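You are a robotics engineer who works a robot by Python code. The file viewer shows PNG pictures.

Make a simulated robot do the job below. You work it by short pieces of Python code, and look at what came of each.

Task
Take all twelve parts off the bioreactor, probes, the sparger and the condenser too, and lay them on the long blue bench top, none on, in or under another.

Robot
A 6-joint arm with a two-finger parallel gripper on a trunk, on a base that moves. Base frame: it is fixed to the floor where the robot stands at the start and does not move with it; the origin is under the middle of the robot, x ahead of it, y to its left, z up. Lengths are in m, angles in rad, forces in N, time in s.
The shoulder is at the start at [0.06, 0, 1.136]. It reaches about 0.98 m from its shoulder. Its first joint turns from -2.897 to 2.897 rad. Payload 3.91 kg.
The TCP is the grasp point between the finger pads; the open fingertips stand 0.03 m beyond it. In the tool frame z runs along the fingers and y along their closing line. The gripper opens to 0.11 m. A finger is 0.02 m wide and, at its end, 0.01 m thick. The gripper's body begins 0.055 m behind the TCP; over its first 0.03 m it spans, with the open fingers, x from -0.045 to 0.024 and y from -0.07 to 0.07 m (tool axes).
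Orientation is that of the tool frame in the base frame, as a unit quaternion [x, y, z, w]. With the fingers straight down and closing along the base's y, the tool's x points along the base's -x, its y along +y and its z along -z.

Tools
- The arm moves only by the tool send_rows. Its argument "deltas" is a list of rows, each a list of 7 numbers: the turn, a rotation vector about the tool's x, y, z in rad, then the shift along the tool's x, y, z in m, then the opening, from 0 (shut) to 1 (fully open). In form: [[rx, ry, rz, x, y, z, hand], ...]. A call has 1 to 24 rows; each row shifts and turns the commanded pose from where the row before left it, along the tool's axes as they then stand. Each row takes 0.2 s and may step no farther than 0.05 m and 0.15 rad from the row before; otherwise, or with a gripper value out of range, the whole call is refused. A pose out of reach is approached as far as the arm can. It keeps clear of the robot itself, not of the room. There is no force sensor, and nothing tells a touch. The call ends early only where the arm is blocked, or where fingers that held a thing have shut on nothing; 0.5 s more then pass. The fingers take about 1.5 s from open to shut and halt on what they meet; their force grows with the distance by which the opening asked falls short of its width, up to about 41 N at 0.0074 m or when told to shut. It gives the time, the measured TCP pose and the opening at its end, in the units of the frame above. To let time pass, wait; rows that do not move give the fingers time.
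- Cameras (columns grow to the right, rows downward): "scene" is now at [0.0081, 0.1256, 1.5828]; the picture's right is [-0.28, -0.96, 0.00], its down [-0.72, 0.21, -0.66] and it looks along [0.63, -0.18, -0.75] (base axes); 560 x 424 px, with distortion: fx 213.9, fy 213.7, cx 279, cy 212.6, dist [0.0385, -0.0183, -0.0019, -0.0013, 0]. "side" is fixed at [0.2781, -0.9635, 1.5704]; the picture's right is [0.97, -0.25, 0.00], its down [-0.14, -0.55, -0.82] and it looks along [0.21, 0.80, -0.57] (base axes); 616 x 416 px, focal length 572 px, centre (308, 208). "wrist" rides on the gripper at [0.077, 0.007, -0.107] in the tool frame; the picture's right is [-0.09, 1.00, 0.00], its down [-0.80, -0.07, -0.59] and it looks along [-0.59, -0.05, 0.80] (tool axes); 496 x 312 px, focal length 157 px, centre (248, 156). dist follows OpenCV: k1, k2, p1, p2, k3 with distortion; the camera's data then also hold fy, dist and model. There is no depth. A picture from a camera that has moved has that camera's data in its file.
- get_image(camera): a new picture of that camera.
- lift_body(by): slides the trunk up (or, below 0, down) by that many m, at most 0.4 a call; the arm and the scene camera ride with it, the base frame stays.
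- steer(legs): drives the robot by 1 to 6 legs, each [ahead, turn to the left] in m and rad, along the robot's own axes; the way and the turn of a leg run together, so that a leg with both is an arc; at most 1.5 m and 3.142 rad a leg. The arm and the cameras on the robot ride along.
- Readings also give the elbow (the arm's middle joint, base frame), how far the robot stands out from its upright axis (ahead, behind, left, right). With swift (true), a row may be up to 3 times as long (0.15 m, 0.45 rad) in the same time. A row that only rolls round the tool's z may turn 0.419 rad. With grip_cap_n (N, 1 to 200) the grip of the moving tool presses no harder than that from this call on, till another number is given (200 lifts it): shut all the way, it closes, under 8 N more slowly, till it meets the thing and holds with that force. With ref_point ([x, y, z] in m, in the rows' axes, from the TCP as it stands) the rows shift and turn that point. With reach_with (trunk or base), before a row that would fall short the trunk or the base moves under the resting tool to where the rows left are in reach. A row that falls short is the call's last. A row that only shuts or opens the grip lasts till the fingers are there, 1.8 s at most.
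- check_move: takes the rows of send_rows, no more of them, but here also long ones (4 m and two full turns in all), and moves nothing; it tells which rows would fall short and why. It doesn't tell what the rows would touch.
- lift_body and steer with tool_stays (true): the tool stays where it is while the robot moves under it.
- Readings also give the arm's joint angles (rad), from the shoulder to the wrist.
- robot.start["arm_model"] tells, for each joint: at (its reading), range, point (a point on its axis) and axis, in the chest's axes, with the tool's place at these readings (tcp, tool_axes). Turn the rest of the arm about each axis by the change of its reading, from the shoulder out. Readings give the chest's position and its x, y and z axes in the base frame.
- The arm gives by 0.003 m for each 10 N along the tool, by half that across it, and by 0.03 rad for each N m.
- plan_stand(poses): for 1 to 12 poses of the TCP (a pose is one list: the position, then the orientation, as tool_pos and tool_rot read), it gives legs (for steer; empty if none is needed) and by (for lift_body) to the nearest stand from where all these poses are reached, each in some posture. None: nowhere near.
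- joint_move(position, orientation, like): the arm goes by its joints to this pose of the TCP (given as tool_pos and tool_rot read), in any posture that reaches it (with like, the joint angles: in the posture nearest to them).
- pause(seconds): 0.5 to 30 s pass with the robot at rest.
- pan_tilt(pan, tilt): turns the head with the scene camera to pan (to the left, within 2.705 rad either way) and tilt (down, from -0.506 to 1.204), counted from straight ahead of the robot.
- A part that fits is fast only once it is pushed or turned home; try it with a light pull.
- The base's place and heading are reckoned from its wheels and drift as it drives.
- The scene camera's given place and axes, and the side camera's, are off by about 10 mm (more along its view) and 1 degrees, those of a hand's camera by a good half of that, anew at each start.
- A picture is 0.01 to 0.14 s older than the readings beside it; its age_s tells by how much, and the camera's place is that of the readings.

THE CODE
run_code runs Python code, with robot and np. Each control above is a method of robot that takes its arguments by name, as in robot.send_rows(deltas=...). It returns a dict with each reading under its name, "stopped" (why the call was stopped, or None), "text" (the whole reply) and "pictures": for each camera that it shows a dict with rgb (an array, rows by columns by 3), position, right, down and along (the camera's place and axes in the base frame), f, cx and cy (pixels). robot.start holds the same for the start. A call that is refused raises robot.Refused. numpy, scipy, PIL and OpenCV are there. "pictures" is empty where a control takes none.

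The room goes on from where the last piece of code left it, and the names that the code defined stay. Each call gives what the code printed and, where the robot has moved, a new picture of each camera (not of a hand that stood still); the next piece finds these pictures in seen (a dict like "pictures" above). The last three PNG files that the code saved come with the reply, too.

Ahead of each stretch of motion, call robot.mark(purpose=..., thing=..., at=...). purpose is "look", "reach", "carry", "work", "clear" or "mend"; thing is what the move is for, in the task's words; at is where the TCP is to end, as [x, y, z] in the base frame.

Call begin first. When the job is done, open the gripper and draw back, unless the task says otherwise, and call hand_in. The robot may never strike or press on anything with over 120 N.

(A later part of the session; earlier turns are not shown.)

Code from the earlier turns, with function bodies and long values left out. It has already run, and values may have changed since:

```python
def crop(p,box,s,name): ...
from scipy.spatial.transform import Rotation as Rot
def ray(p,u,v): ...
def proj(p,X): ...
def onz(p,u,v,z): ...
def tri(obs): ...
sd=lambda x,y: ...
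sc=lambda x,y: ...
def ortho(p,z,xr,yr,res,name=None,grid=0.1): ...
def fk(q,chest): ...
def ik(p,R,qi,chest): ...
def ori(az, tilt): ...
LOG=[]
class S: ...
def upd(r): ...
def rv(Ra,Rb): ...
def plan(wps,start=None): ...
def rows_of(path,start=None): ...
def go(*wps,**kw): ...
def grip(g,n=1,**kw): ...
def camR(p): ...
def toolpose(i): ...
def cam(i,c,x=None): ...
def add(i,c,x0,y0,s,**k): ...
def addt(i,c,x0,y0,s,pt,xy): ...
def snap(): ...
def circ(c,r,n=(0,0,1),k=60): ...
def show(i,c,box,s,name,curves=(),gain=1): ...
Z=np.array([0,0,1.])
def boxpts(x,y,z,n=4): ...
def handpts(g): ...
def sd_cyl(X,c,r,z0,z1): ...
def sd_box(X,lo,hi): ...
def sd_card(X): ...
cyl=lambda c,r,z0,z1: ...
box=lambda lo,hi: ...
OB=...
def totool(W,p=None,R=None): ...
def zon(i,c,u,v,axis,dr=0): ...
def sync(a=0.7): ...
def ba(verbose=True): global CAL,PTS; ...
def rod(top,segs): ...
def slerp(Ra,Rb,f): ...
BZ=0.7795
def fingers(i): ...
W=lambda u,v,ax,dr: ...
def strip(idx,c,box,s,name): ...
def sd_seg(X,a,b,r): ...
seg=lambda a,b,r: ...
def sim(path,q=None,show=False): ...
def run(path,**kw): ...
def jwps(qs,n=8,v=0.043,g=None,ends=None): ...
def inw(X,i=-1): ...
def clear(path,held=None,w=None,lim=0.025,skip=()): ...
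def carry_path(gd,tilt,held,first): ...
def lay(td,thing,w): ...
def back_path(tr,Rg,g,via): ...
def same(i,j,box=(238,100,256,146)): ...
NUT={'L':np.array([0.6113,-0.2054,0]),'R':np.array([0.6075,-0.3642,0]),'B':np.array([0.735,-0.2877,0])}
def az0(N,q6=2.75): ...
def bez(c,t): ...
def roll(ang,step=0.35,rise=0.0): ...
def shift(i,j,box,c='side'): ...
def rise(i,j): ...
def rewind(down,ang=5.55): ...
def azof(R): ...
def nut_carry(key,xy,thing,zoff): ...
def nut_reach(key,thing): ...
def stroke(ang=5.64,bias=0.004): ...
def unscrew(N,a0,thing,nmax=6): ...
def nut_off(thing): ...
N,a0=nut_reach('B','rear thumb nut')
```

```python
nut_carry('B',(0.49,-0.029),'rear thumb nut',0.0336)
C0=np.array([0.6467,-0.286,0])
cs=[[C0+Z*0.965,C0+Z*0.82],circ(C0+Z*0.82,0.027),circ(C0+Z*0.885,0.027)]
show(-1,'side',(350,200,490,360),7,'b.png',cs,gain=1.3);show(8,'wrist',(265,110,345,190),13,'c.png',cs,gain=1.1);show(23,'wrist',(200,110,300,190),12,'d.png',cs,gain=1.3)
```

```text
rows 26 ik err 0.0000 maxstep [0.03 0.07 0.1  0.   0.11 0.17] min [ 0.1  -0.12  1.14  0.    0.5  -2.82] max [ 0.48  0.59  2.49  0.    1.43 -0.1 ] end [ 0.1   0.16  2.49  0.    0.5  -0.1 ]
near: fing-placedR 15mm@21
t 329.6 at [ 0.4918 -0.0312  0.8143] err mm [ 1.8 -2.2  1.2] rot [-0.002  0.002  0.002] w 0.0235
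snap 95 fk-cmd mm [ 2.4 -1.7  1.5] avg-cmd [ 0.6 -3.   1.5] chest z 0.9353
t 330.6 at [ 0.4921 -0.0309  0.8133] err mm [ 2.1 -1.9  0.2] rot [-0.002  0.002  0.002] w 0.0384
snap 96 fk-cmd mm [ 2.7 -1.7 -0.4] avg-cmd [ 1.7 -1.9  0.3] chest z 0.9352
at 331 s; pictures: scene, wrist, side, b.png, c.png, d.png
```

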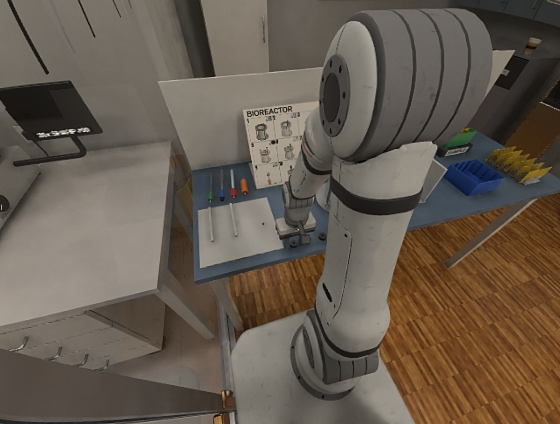

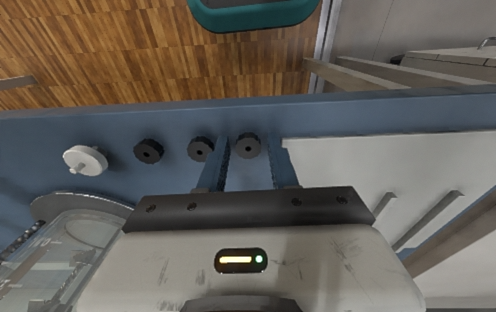

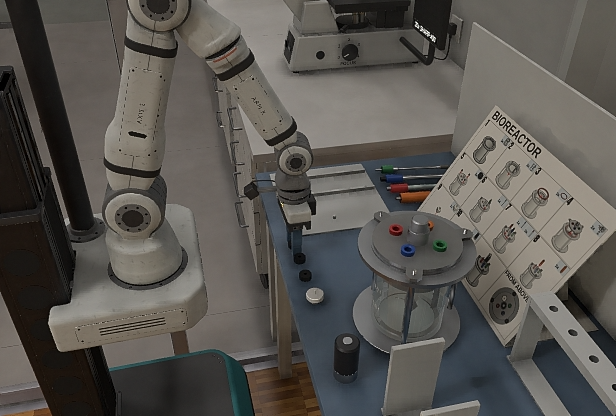

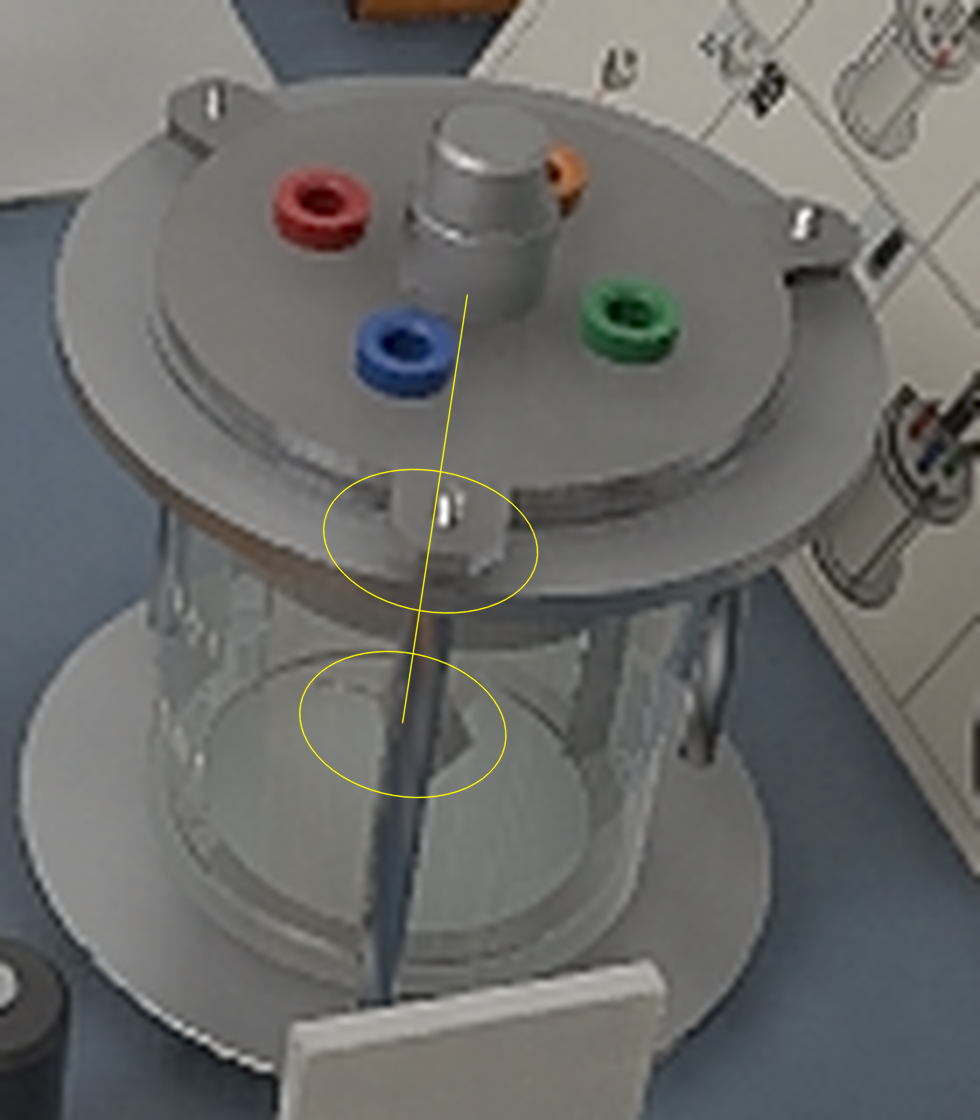

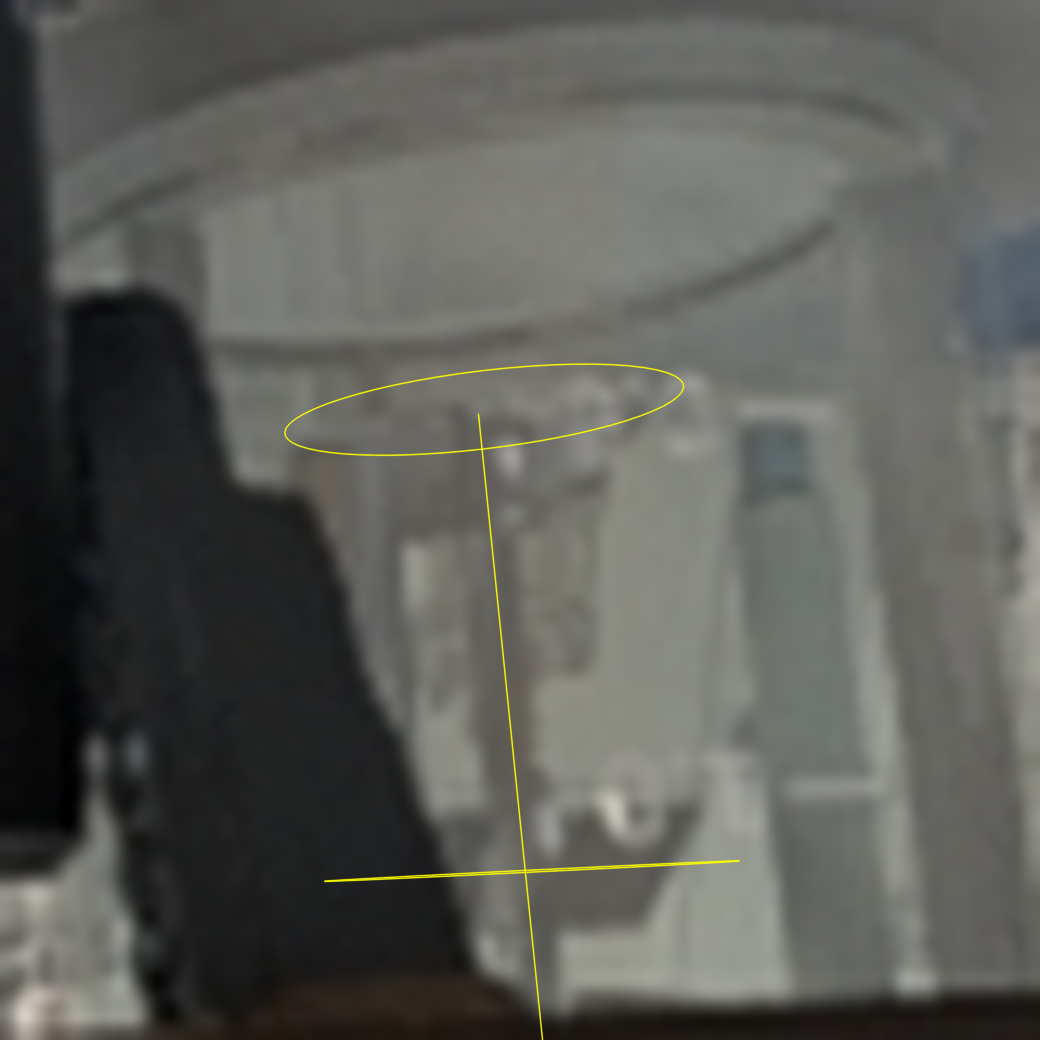

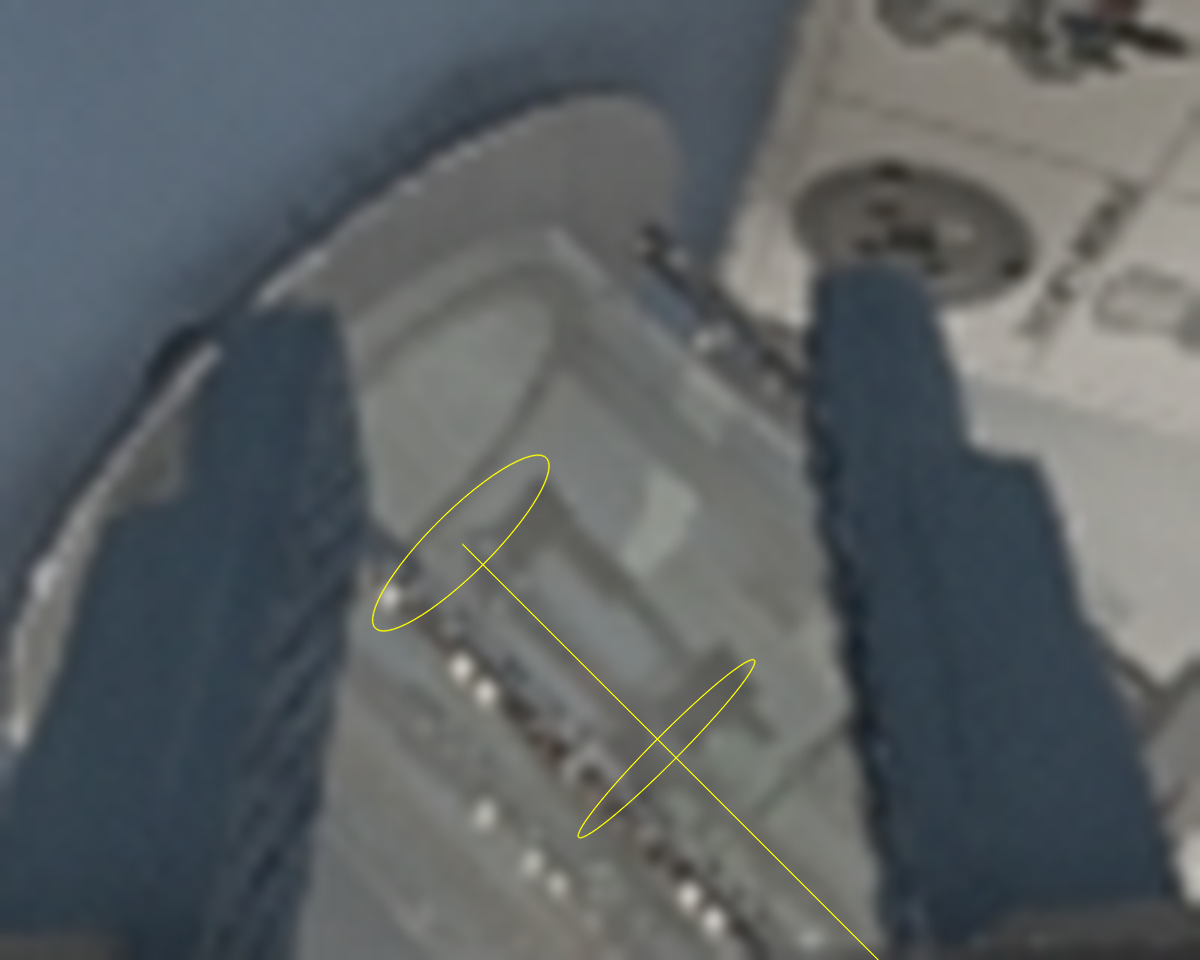

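```python
sync()
for k,n in zip('LRB',NUT.values()): OB['post'+k]=cyl(NUT[k],.005,.77,.978)
for n,c in dict(cR=(0.6194,-0.2572),cB=(0.618,-0.3136),cG=(0.6745,-0.315),cO=(0.6758,-0.2583)).items(): OB[n]=cyl(c,.011,.96,.979)
def platepts(rb=0.025):
    X=[circ(C0+Z*z,.0775,k=73) for z in (0.964,0.971)]+[circ(N+Z*z,.0125,k=9) for N in NUT.values() for z in (0.964,0.971)]+[circ(C0+Z*z,rb,k=25) for z in (0.82,0.836,0.885)]+[rod(C0,[(0.82,0.964,.004)])]
    return np.concatenate(X)
def plate_rest(phi,yaw,slope,rim):
    # rigid map plate(now) -> resting; phi: plate direction that goes down
    e=np.array([np.cos(np.radians(phi)),np.sin(np.radians(phi)),0]);A=np.stack([e,np.cross(Z,e),Z],1)
    h=np.array([np.cos(np.radians(yaw)),np.sin(np.radians(yaw)),0]);a=np.radians(slope);s=np.cos(a)*h+np.sin(a)*Z;d=np.sin(a)*h-np.cos(a)*Z
    M=np.stack([d,np.cross(s,d),s],1)@A.T;return M,np.array(rim)-M@(C0+Z*0.964+0.0775*e)
for az,th in ((0,50),(0,58),(15,50)):
    Rp=ori(az,th);tpl=C0+Z*0.9738-Rp@[0.01,0,0.03]+Rp@[0,0,0.001];heldH=totool(platepts(0.02),tpl,Rp)
    print(az,th,'pick',ik(tpl,Rp,np.array([.7,.1,0,2,1,.6,-1.4]),S.ch),ik(tpl+Z*0.18,Rp,np.array([.7,.1,0,2,1,.6,-1.4]),S.ch)[0]);clear([(tpl,Rp,0.048)])
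    for phi in (42,56,71):
        M,b=plate_rest(phi,5,21.8,(0.735,-0.105,BZ));print('  ',phi,ik(M@tpl+b,M@Rp,np.array([0,.7,0,1.4,-.6,1.6,-.5]),S.ch));clear([(M@tpl+b,M@Rp,0.05)],heldH,lim=0.04)
```

```text
0 50 pick (array([ 0.7761,  0.1392,  0.    ,  2.0833,  1.2483,  0.6015, -1.7485]), np.float64(3.778994705065938e-10)) [ 0.7761  0.0026  0.      1.7329  0.7783  0.8703 -1.129 ]
near: fing-plate 2mm@0, fing-boss2 6mm@0, fing-cR 7mm@0, fing-cB 8mm@0, fing-cG 10mm@0, fing-cO 10mm@0, fing-boss 11mm@0, fing-flange 11mm@0, fing-vessel 23mm@0
   42 (array([-0.0255,  0.7301,  0.    ,  1.4327, -0.5708,  1.4351,  0.5459]), np.float64(6.336372487567451e-13))
near: held-bench -0mm@0, held-flange 36mm@0, held-mat 37mm@0, held-foot 38mm@0
   56 (array([-0.0702,  0.7928,  0.    ,  1.4022, -0.6979,  1.5451,  0.7645]), np.float64(2.0476517323135613e-12))
near: held-bench -0mm@0, held-mat 28mm@0, held-foot 30mm@0, body-card 33mm@0, wrist-card 39mm@0
   71 (array([-0.1017,  0.8792,  0.    ,  1.346 , -0.8072,  1.693 ,  0.9664]), np.float64(5.483640849173329e-13))
near: held-bench -0mm@0, body-card 11mm@0, wrist-card 14mm@0, held-mat 34mm@0, held-foot 34mm@0
0 58 pick (array([ 0.8121,  0.1456,  0.    ,  2.1579,  1.5649,  0.663 , -2.0729]), np.float64(2.183556292934671e-15)) [ 0.8121 -0.0264  0.      1.8337  1.0196  0.8075 -1.3536]
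near: fing-plate 2mm@0, fing-cR 5mm@0, fing-boss2 6mm@0, fing-cB 6mm@0, fing-boss 11mm@0, fing-cG 11mm@0, fing-flange 11mm@0, fing-cO 12mm@0, fing-vessel 23mm@0
   42 (array([-0.0453,  0.6567,  0.    ,  1.5566, -0.646 ,  1.2856,  0.6054]), np.float64(7.51995830891926e-11))
near: held-bench -0mm@0, held-flange 36mm@0, held-mat 37mm@0, held-foot 38mm@0
   56 (array([-0.0972,  0.7291,  0.    ,  1.5237, -0.7866,  1.4193,  0.8286]), np.float64(5.464185466610692e-11))
near: held-bench -0mm@0, held-mat 28mm@0, held-foot 30mm@0
   71 (array([-0.1331,  0.8273,  0.    ,  1.4635, -0.9   ,  1.5921,  1.0236]), np.float64(3.0456627501064147e-13))
near: held-bench -0mm@0, body-card 23mm@0, held-mat 34mm@0, held-foot 34mm@0
15 50 pick (array([ 0.8384,  0.2199,  0.    ,  1.9752,  1.1344,  0.8533, -1.8551]), np.float64(1.0219836782487515e-08)) [ 0.8384  0.0934  0.      1.6281  0.8639  1.1153 -1.3769]
near: fing-plate 2mm@0, fing-cG 2mm@0, fing-cR 4mm@0, fing-boss2 6mm@0, fing-boss 11mm@0, fing-cB 11mm@0, fing-flange 11mm@0, fing-cO 15mm@0, fing-vessel 23mm@0
   42 (array([ 0.0356,  0.6875,  0.    ,  1.4408, -0.407 ,  1.3606,  0.2821]), np.float64(9.970620604940643e-09))
near: held-bench -0mm@0, held-flange 36mm@0, held-mat 37mm@0, held-foot 38mm@0
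   56 (array([-0.0218,  0.7264,  0.    ,  1.4341, -0.5607,  1.4286,  0.5292]), np.float64(4.271854388098075e-13))
near: held-bench -0mm@0, held-mat 28mm@0, held-foot 30mm@0
   71 (array([-0.0702,  0.7928,  0.    ,  1.4022, -0.6979,  1.5451,  0.7645]), np.float64(2.0483010979869452e-12))
near: held-bench -0mm@0, body-card 33mm@0, held-mat 34mm@0, held-foot 34mm@0, wrist-card 39mm@0
at 331 s; pictures: none, as the robot has not moved
```

```python
Rp=ori(0,54);tpl=C0+Z*0.9742-Rp@[0.01,0,0.03]+Rp@[0,0,0.0015]
p1=plan([(S.cp+Z*0.045,None,None,0.03)])
p2=plan([(np.array([0.52,-0.08,1.03]),ori(0,10),0.05,0.044,0.09),(tpl-Rp[:,2]*0.07+Z*0.03,Rp,0.05,0.044,0.03),(tpl-Rp[:,2]*0.025+Z*0.005,Rp,0.05,0.02)],start=p1[-1]);sim(p1+p2);clear(p2);assert S.clr>0.005 and S.ikerr<0.001
robot.mark(purpose='clear',thing='rear thumb nut',at=list(p1[-1][0]));run(p1)
robot.mark(purpose='reach',thing='head plate',at=list(tpl));run(p2);snap()
cs=[circ(C0+Z*0.995,.018),circ(C0+Z*1.013,.013),circ(C0+Z*0.971,.018),circ(C0+Z*0.971,.0775)]
show(-1,'wrist',(128,0,368,180),6,'a.png',cs);show(-1,'side',(340,160,500,300),7,'b.png',cs+fingers(-1))
```

```text
rows 22 ik err 0.0000 maxstep [0.12 0.06 0.06 0.24 0.08 0.28] min [ 0.1  -0.21  2.12 -0.    0.52 -1.85] max [ 0.88  0.15  2.48  1.34  0.92 -0.1 ] end [ 0.83  0.08  2.13  1.34  0.66 -1.85]
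near: fing-boss2 12mm@16, fing-boss 13mm@16, fing-cR 14mm@16, fing-cB 14mm@16, fing-plate 22mm@16
t 332.7 at [ 0.4914 -0.0296  0.8558] err mm [ 0.2  0.7 -2.5] rot [-0.001  0.002  0.002] w 0.0384
t 336.6 at [ 0.6073 -0.2854  1.0193] err mm [-2.   0.6  0.6] rot [-0.001  0.003 -0.003] w 0.0485
snap 97 fk-cmd mm [-0.2 -0.1 -0.2] avg-cmd [-2.2 -0.1  0.1] chest z 0.9352
at 337 s; pictures: scene, wrist, side, a.png, b.png
```

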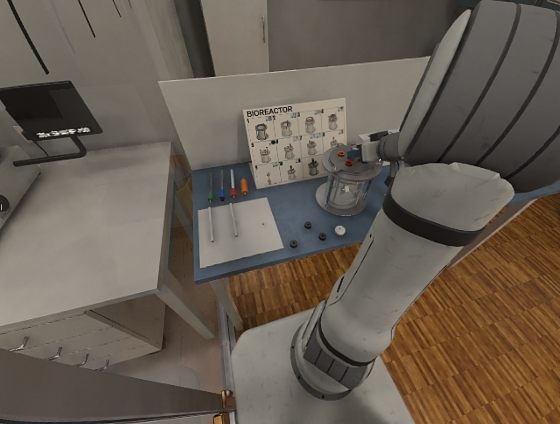

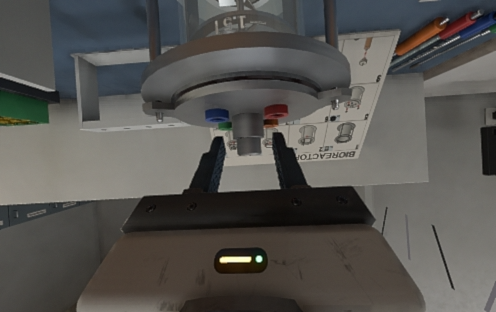

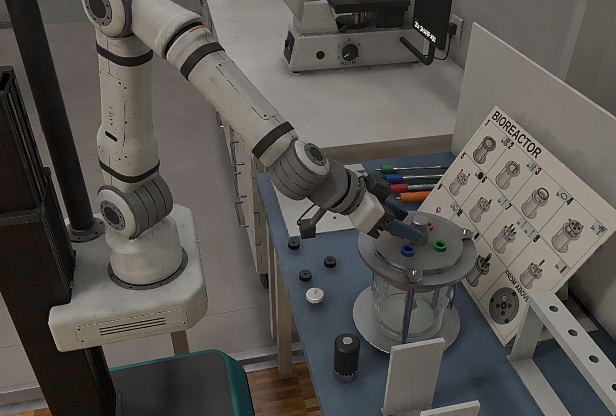

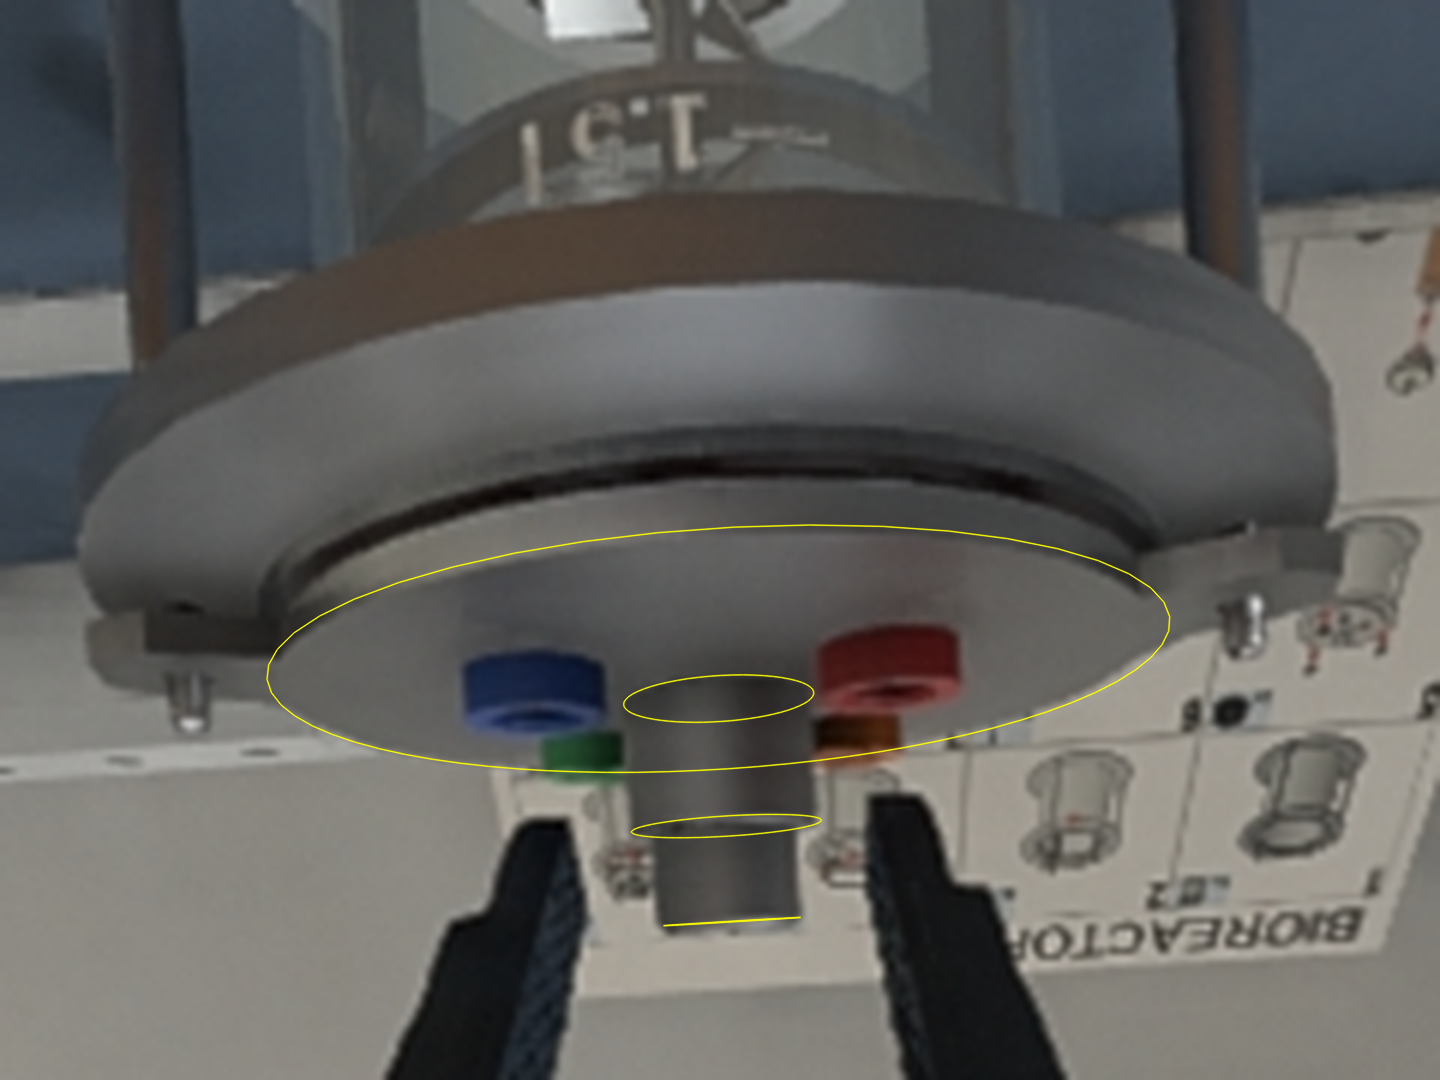

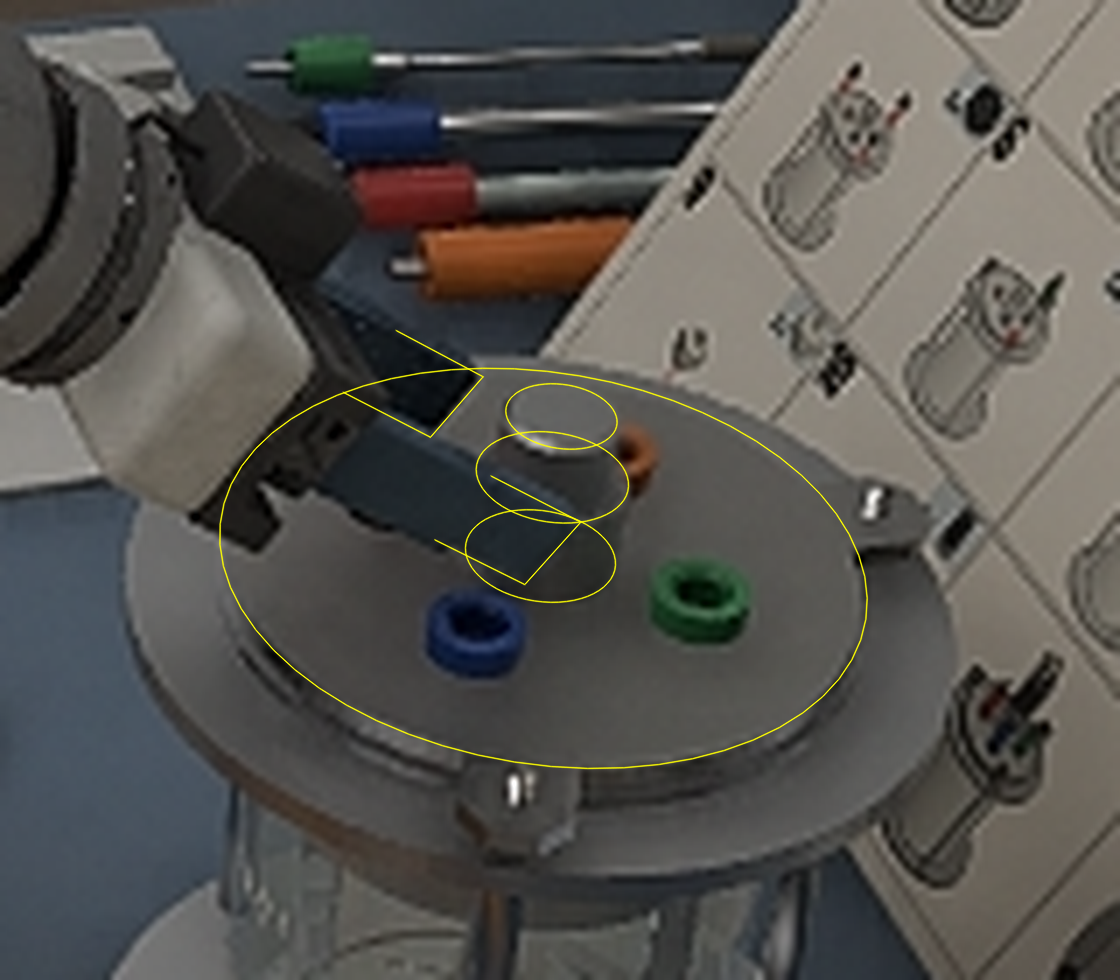

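```python
strip([94,95,96,97],'side',(275,215,350,310),5.5,'a.png');strip([95,96],'wrist',(130,110,300,200),5,'b.png');strip([94,96,97],'scene',(275,205,355,255),7,'c.png')
print(onz(cam(97,'side'),330.5,260,BZ+0.015),onz(cam(94,'side'),300,257.5,BZ+0.015),onz(cam(97,'side'),294,242,BZ+0.015))
print([ (p[0].round(3)) for p in p1+p2[:4]])
```

```text
[ 0.5514 -0.106   0.7945] [ 0.4914 -0.083   0.7945] [ 0.491  -0.0295  0.7945]
[array([ 0.491, -0.03 ,  0.818]), array([ 0.491, -0.03 ,  0.832]), array([ 0.491, -0.03 ,  0.847]), array([ 0.491, -0.03 ,  0.855]), array([ 0.491, -0.03 ,  0.858]), array([ 0.492, -0.032,  0.864]), array([ 0.495, -0.037,  0.882]), array([ 0.5  , -0.046,  0.912]), array([ 0.507, -0.057,  0.95 ])]
at 337 s; pictures: a.png, b.png, c.png
```

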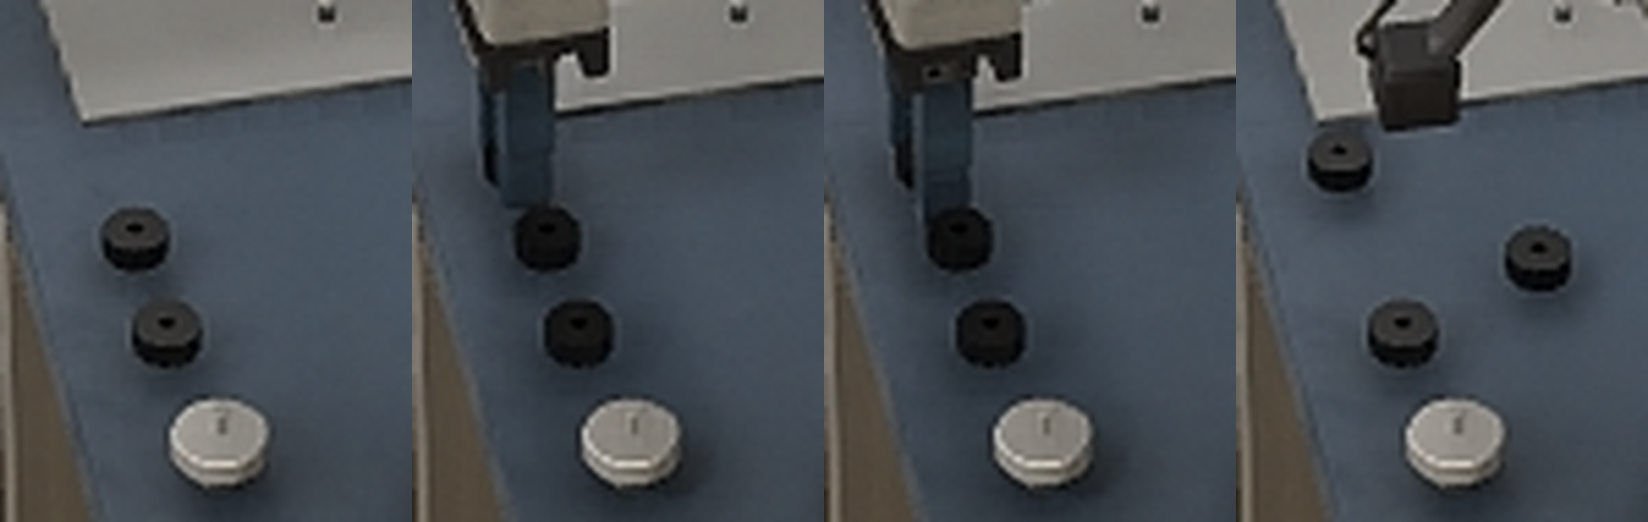

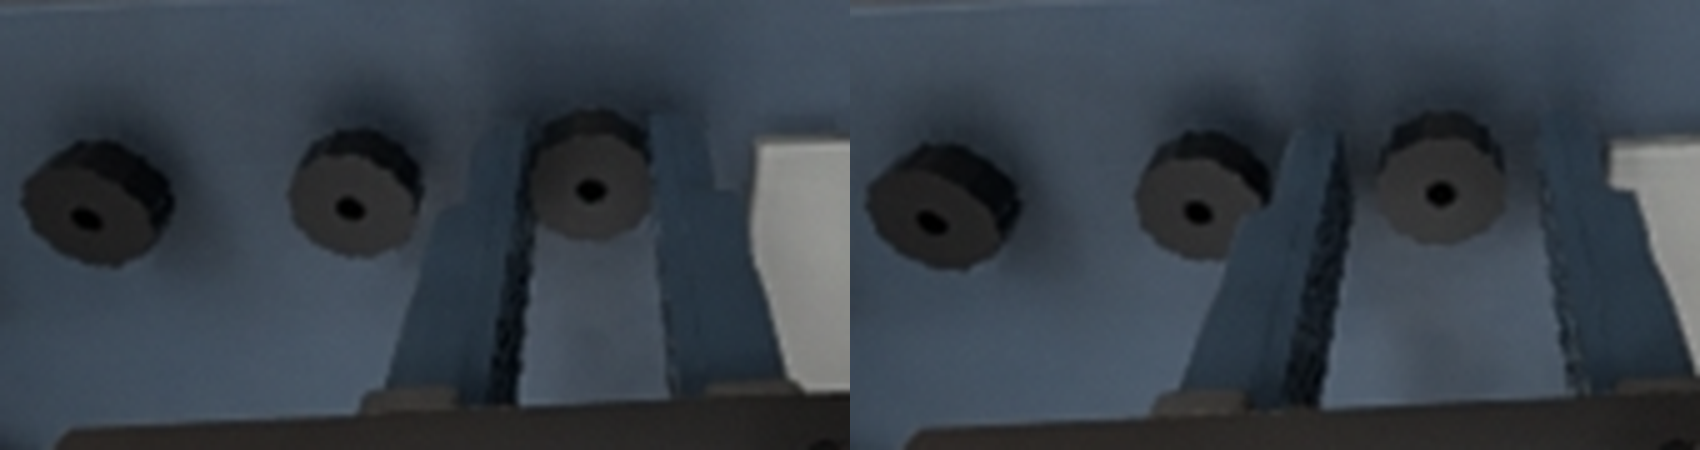

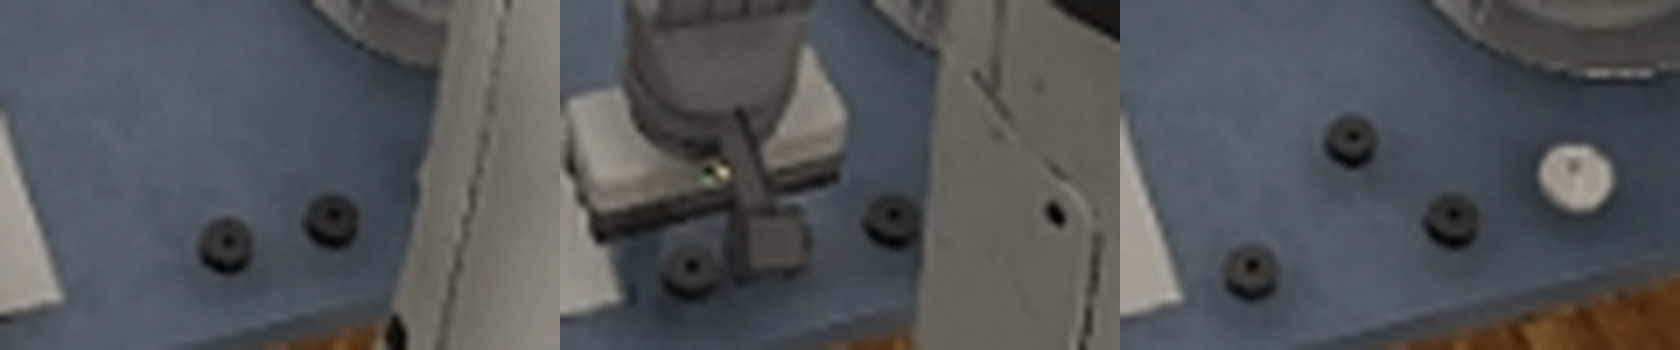

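```python
OB['placedR']=cyl((0.551,-0.106),.0125,BZ,BZ+.016)
sync(0.6);robot.mark(purpose='reach',thing='head plate',at=list(tpl))
go((tpl,Rp,0.048,0.01));grip(0,grip_cap_n=200);snap();iH=len(LOG)-1;assert 0.031<S.w<0.038
robot.mark(purpose='work',thing='head plate',at=list(S.cp+Z*0.008))
go((S.cp+Z*0.008,None,None,0.003));snap()
strip([-2,-1],'wrist',(128,20,368,180),3.5,'a.png');strip([-2,-1],'side',(280,190,490,360),4,'b.png')
```

```text
t 337.8 at [ 0.6297 -0.2851  0.9987] err mm [ 0.2  0.9 -0.3] rot [0.002 0.004 0.001] w 0.0485
t 338.5 at [ 0.6303 -0.2859  0.9988] err mm [ 0.8  0.1 -0.2] rot [ 0.     0.003 -0.   ] w 0.0359
snap 98 fk-cmd mm [ 1.8  0.6 -1.3] avg-cmd [ 0.4  0.8 -0.7] chest z 0.9351
t 339.5 at [ 0.6295 -0.2864  1.0024] err mm [-0.  -0.4 -4.6] rot [ 0.001  0.009 -0.002] w 0.0354
snap 99 fk-cmd mm [ 1.6  0.  -4. ] avg-cmd [-0.3 -0.7 -4.3] chest z 0.9351
at 339 s; pictures: scene, wrist, side, a.png, b.png
```

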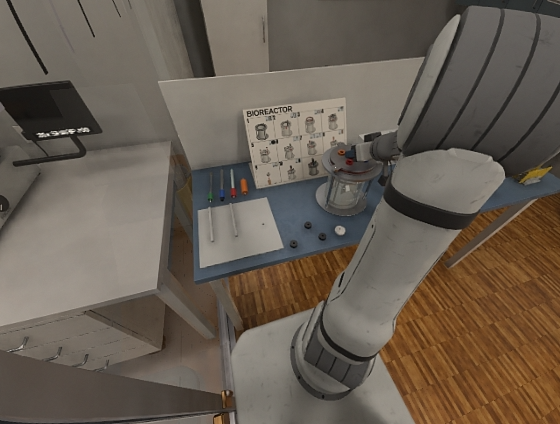

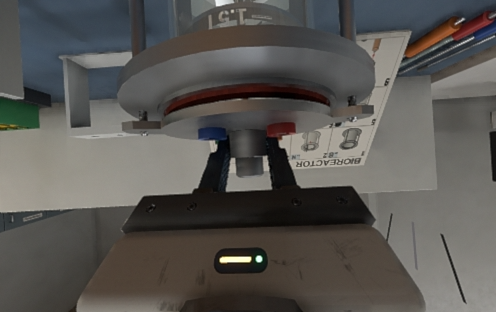

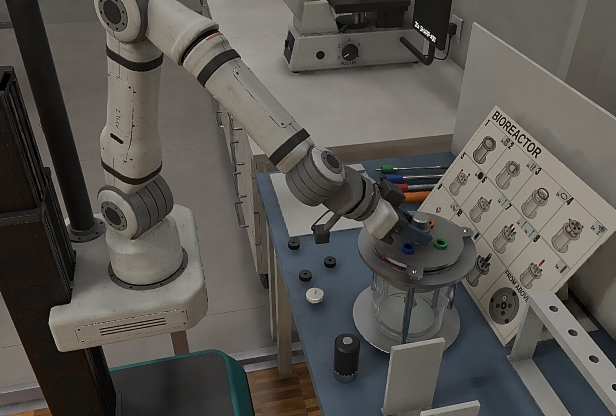

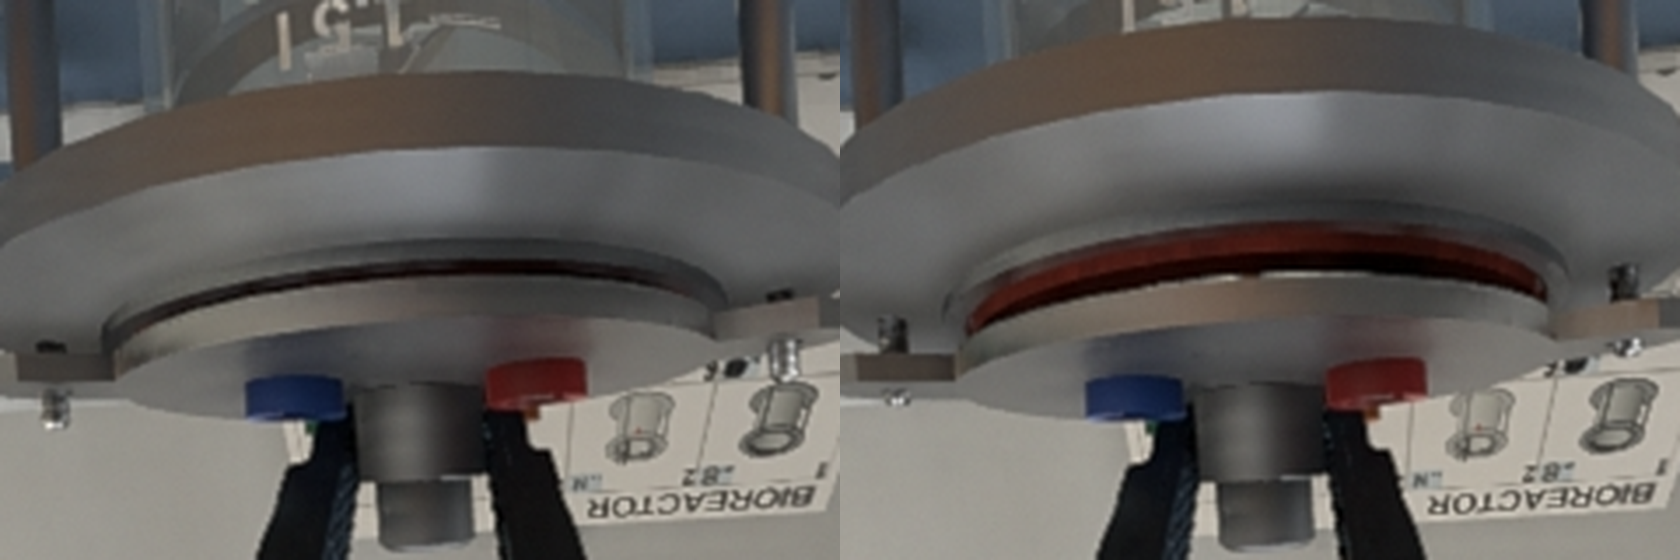

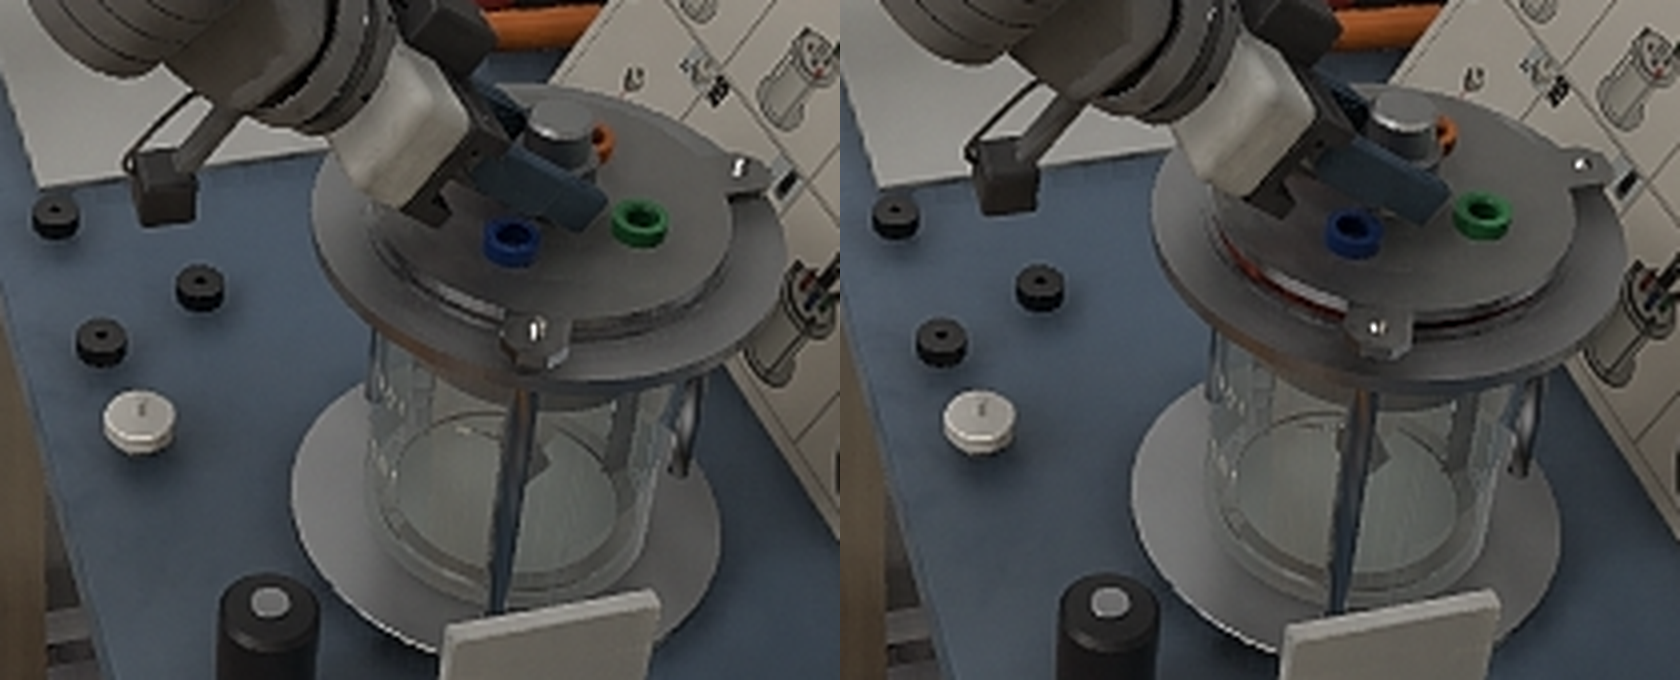

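```python
robot.mark(purpose='work',thing='head plate',at=list(S.cp+Z*0.18))
go((S.cp+Z*0.012,None,None,0.004));snap();print(shift(iH,-1,(345,290,385,335)));assert abs(S.p[2]-S.cp[2])<0.007
go((S.cp+Z*0.168,None,None,0.018));snap()
tp,tR=toolpose(iH);heldH=totool(platepts(0.025),tp,tR);HC=[totool(c,tp,tR) for c in (circ(C0+Z*0.964,.0775),[C0+Z*0.964,C0+Z*0.82],circ(C0+Z*0.82,.025),circ(C0+Z*0.836,.025))]
show(-1,'side',(340,90,500,290),6,'a.png',[inw(c) for c in HC],gain=1.2);show(-1,'scene',(310,70,410,190),10,'b.png',[inw(c) for c in HC],gain=1.2);show(-1,'wrist',(128,0,368,180),6,'c.png',[inw(c) for c in HC])
```

```text
t 341.1 at [ 0.629  -0.2869  1.0167] err mm [-0.5 -0.9 -2.3] rot [ 0.004 -0.002 -0.003] w 0.0354
snap 100 fk-cmd mm [ 0.6  0.4 -0.9] avg-cmd [-1.2 -0.7 -2.2] chest z 0.9358
[0.03 0.01]
t 343.9 at [ 0.6295 -0.2865  1.1863] err mm [-0.  -0.5 -0.7] rot [ 0.004 -0.002 -0.003] w 0.0354
snap 101 fk-cmd mm [ 1.1  0.6 -0.8] avg-cmd [-0.4 -0.7 -1.2] chest z 0.9358
at 344 s; pictures: scene, wrist, side, a.png, b.png, c.png
```

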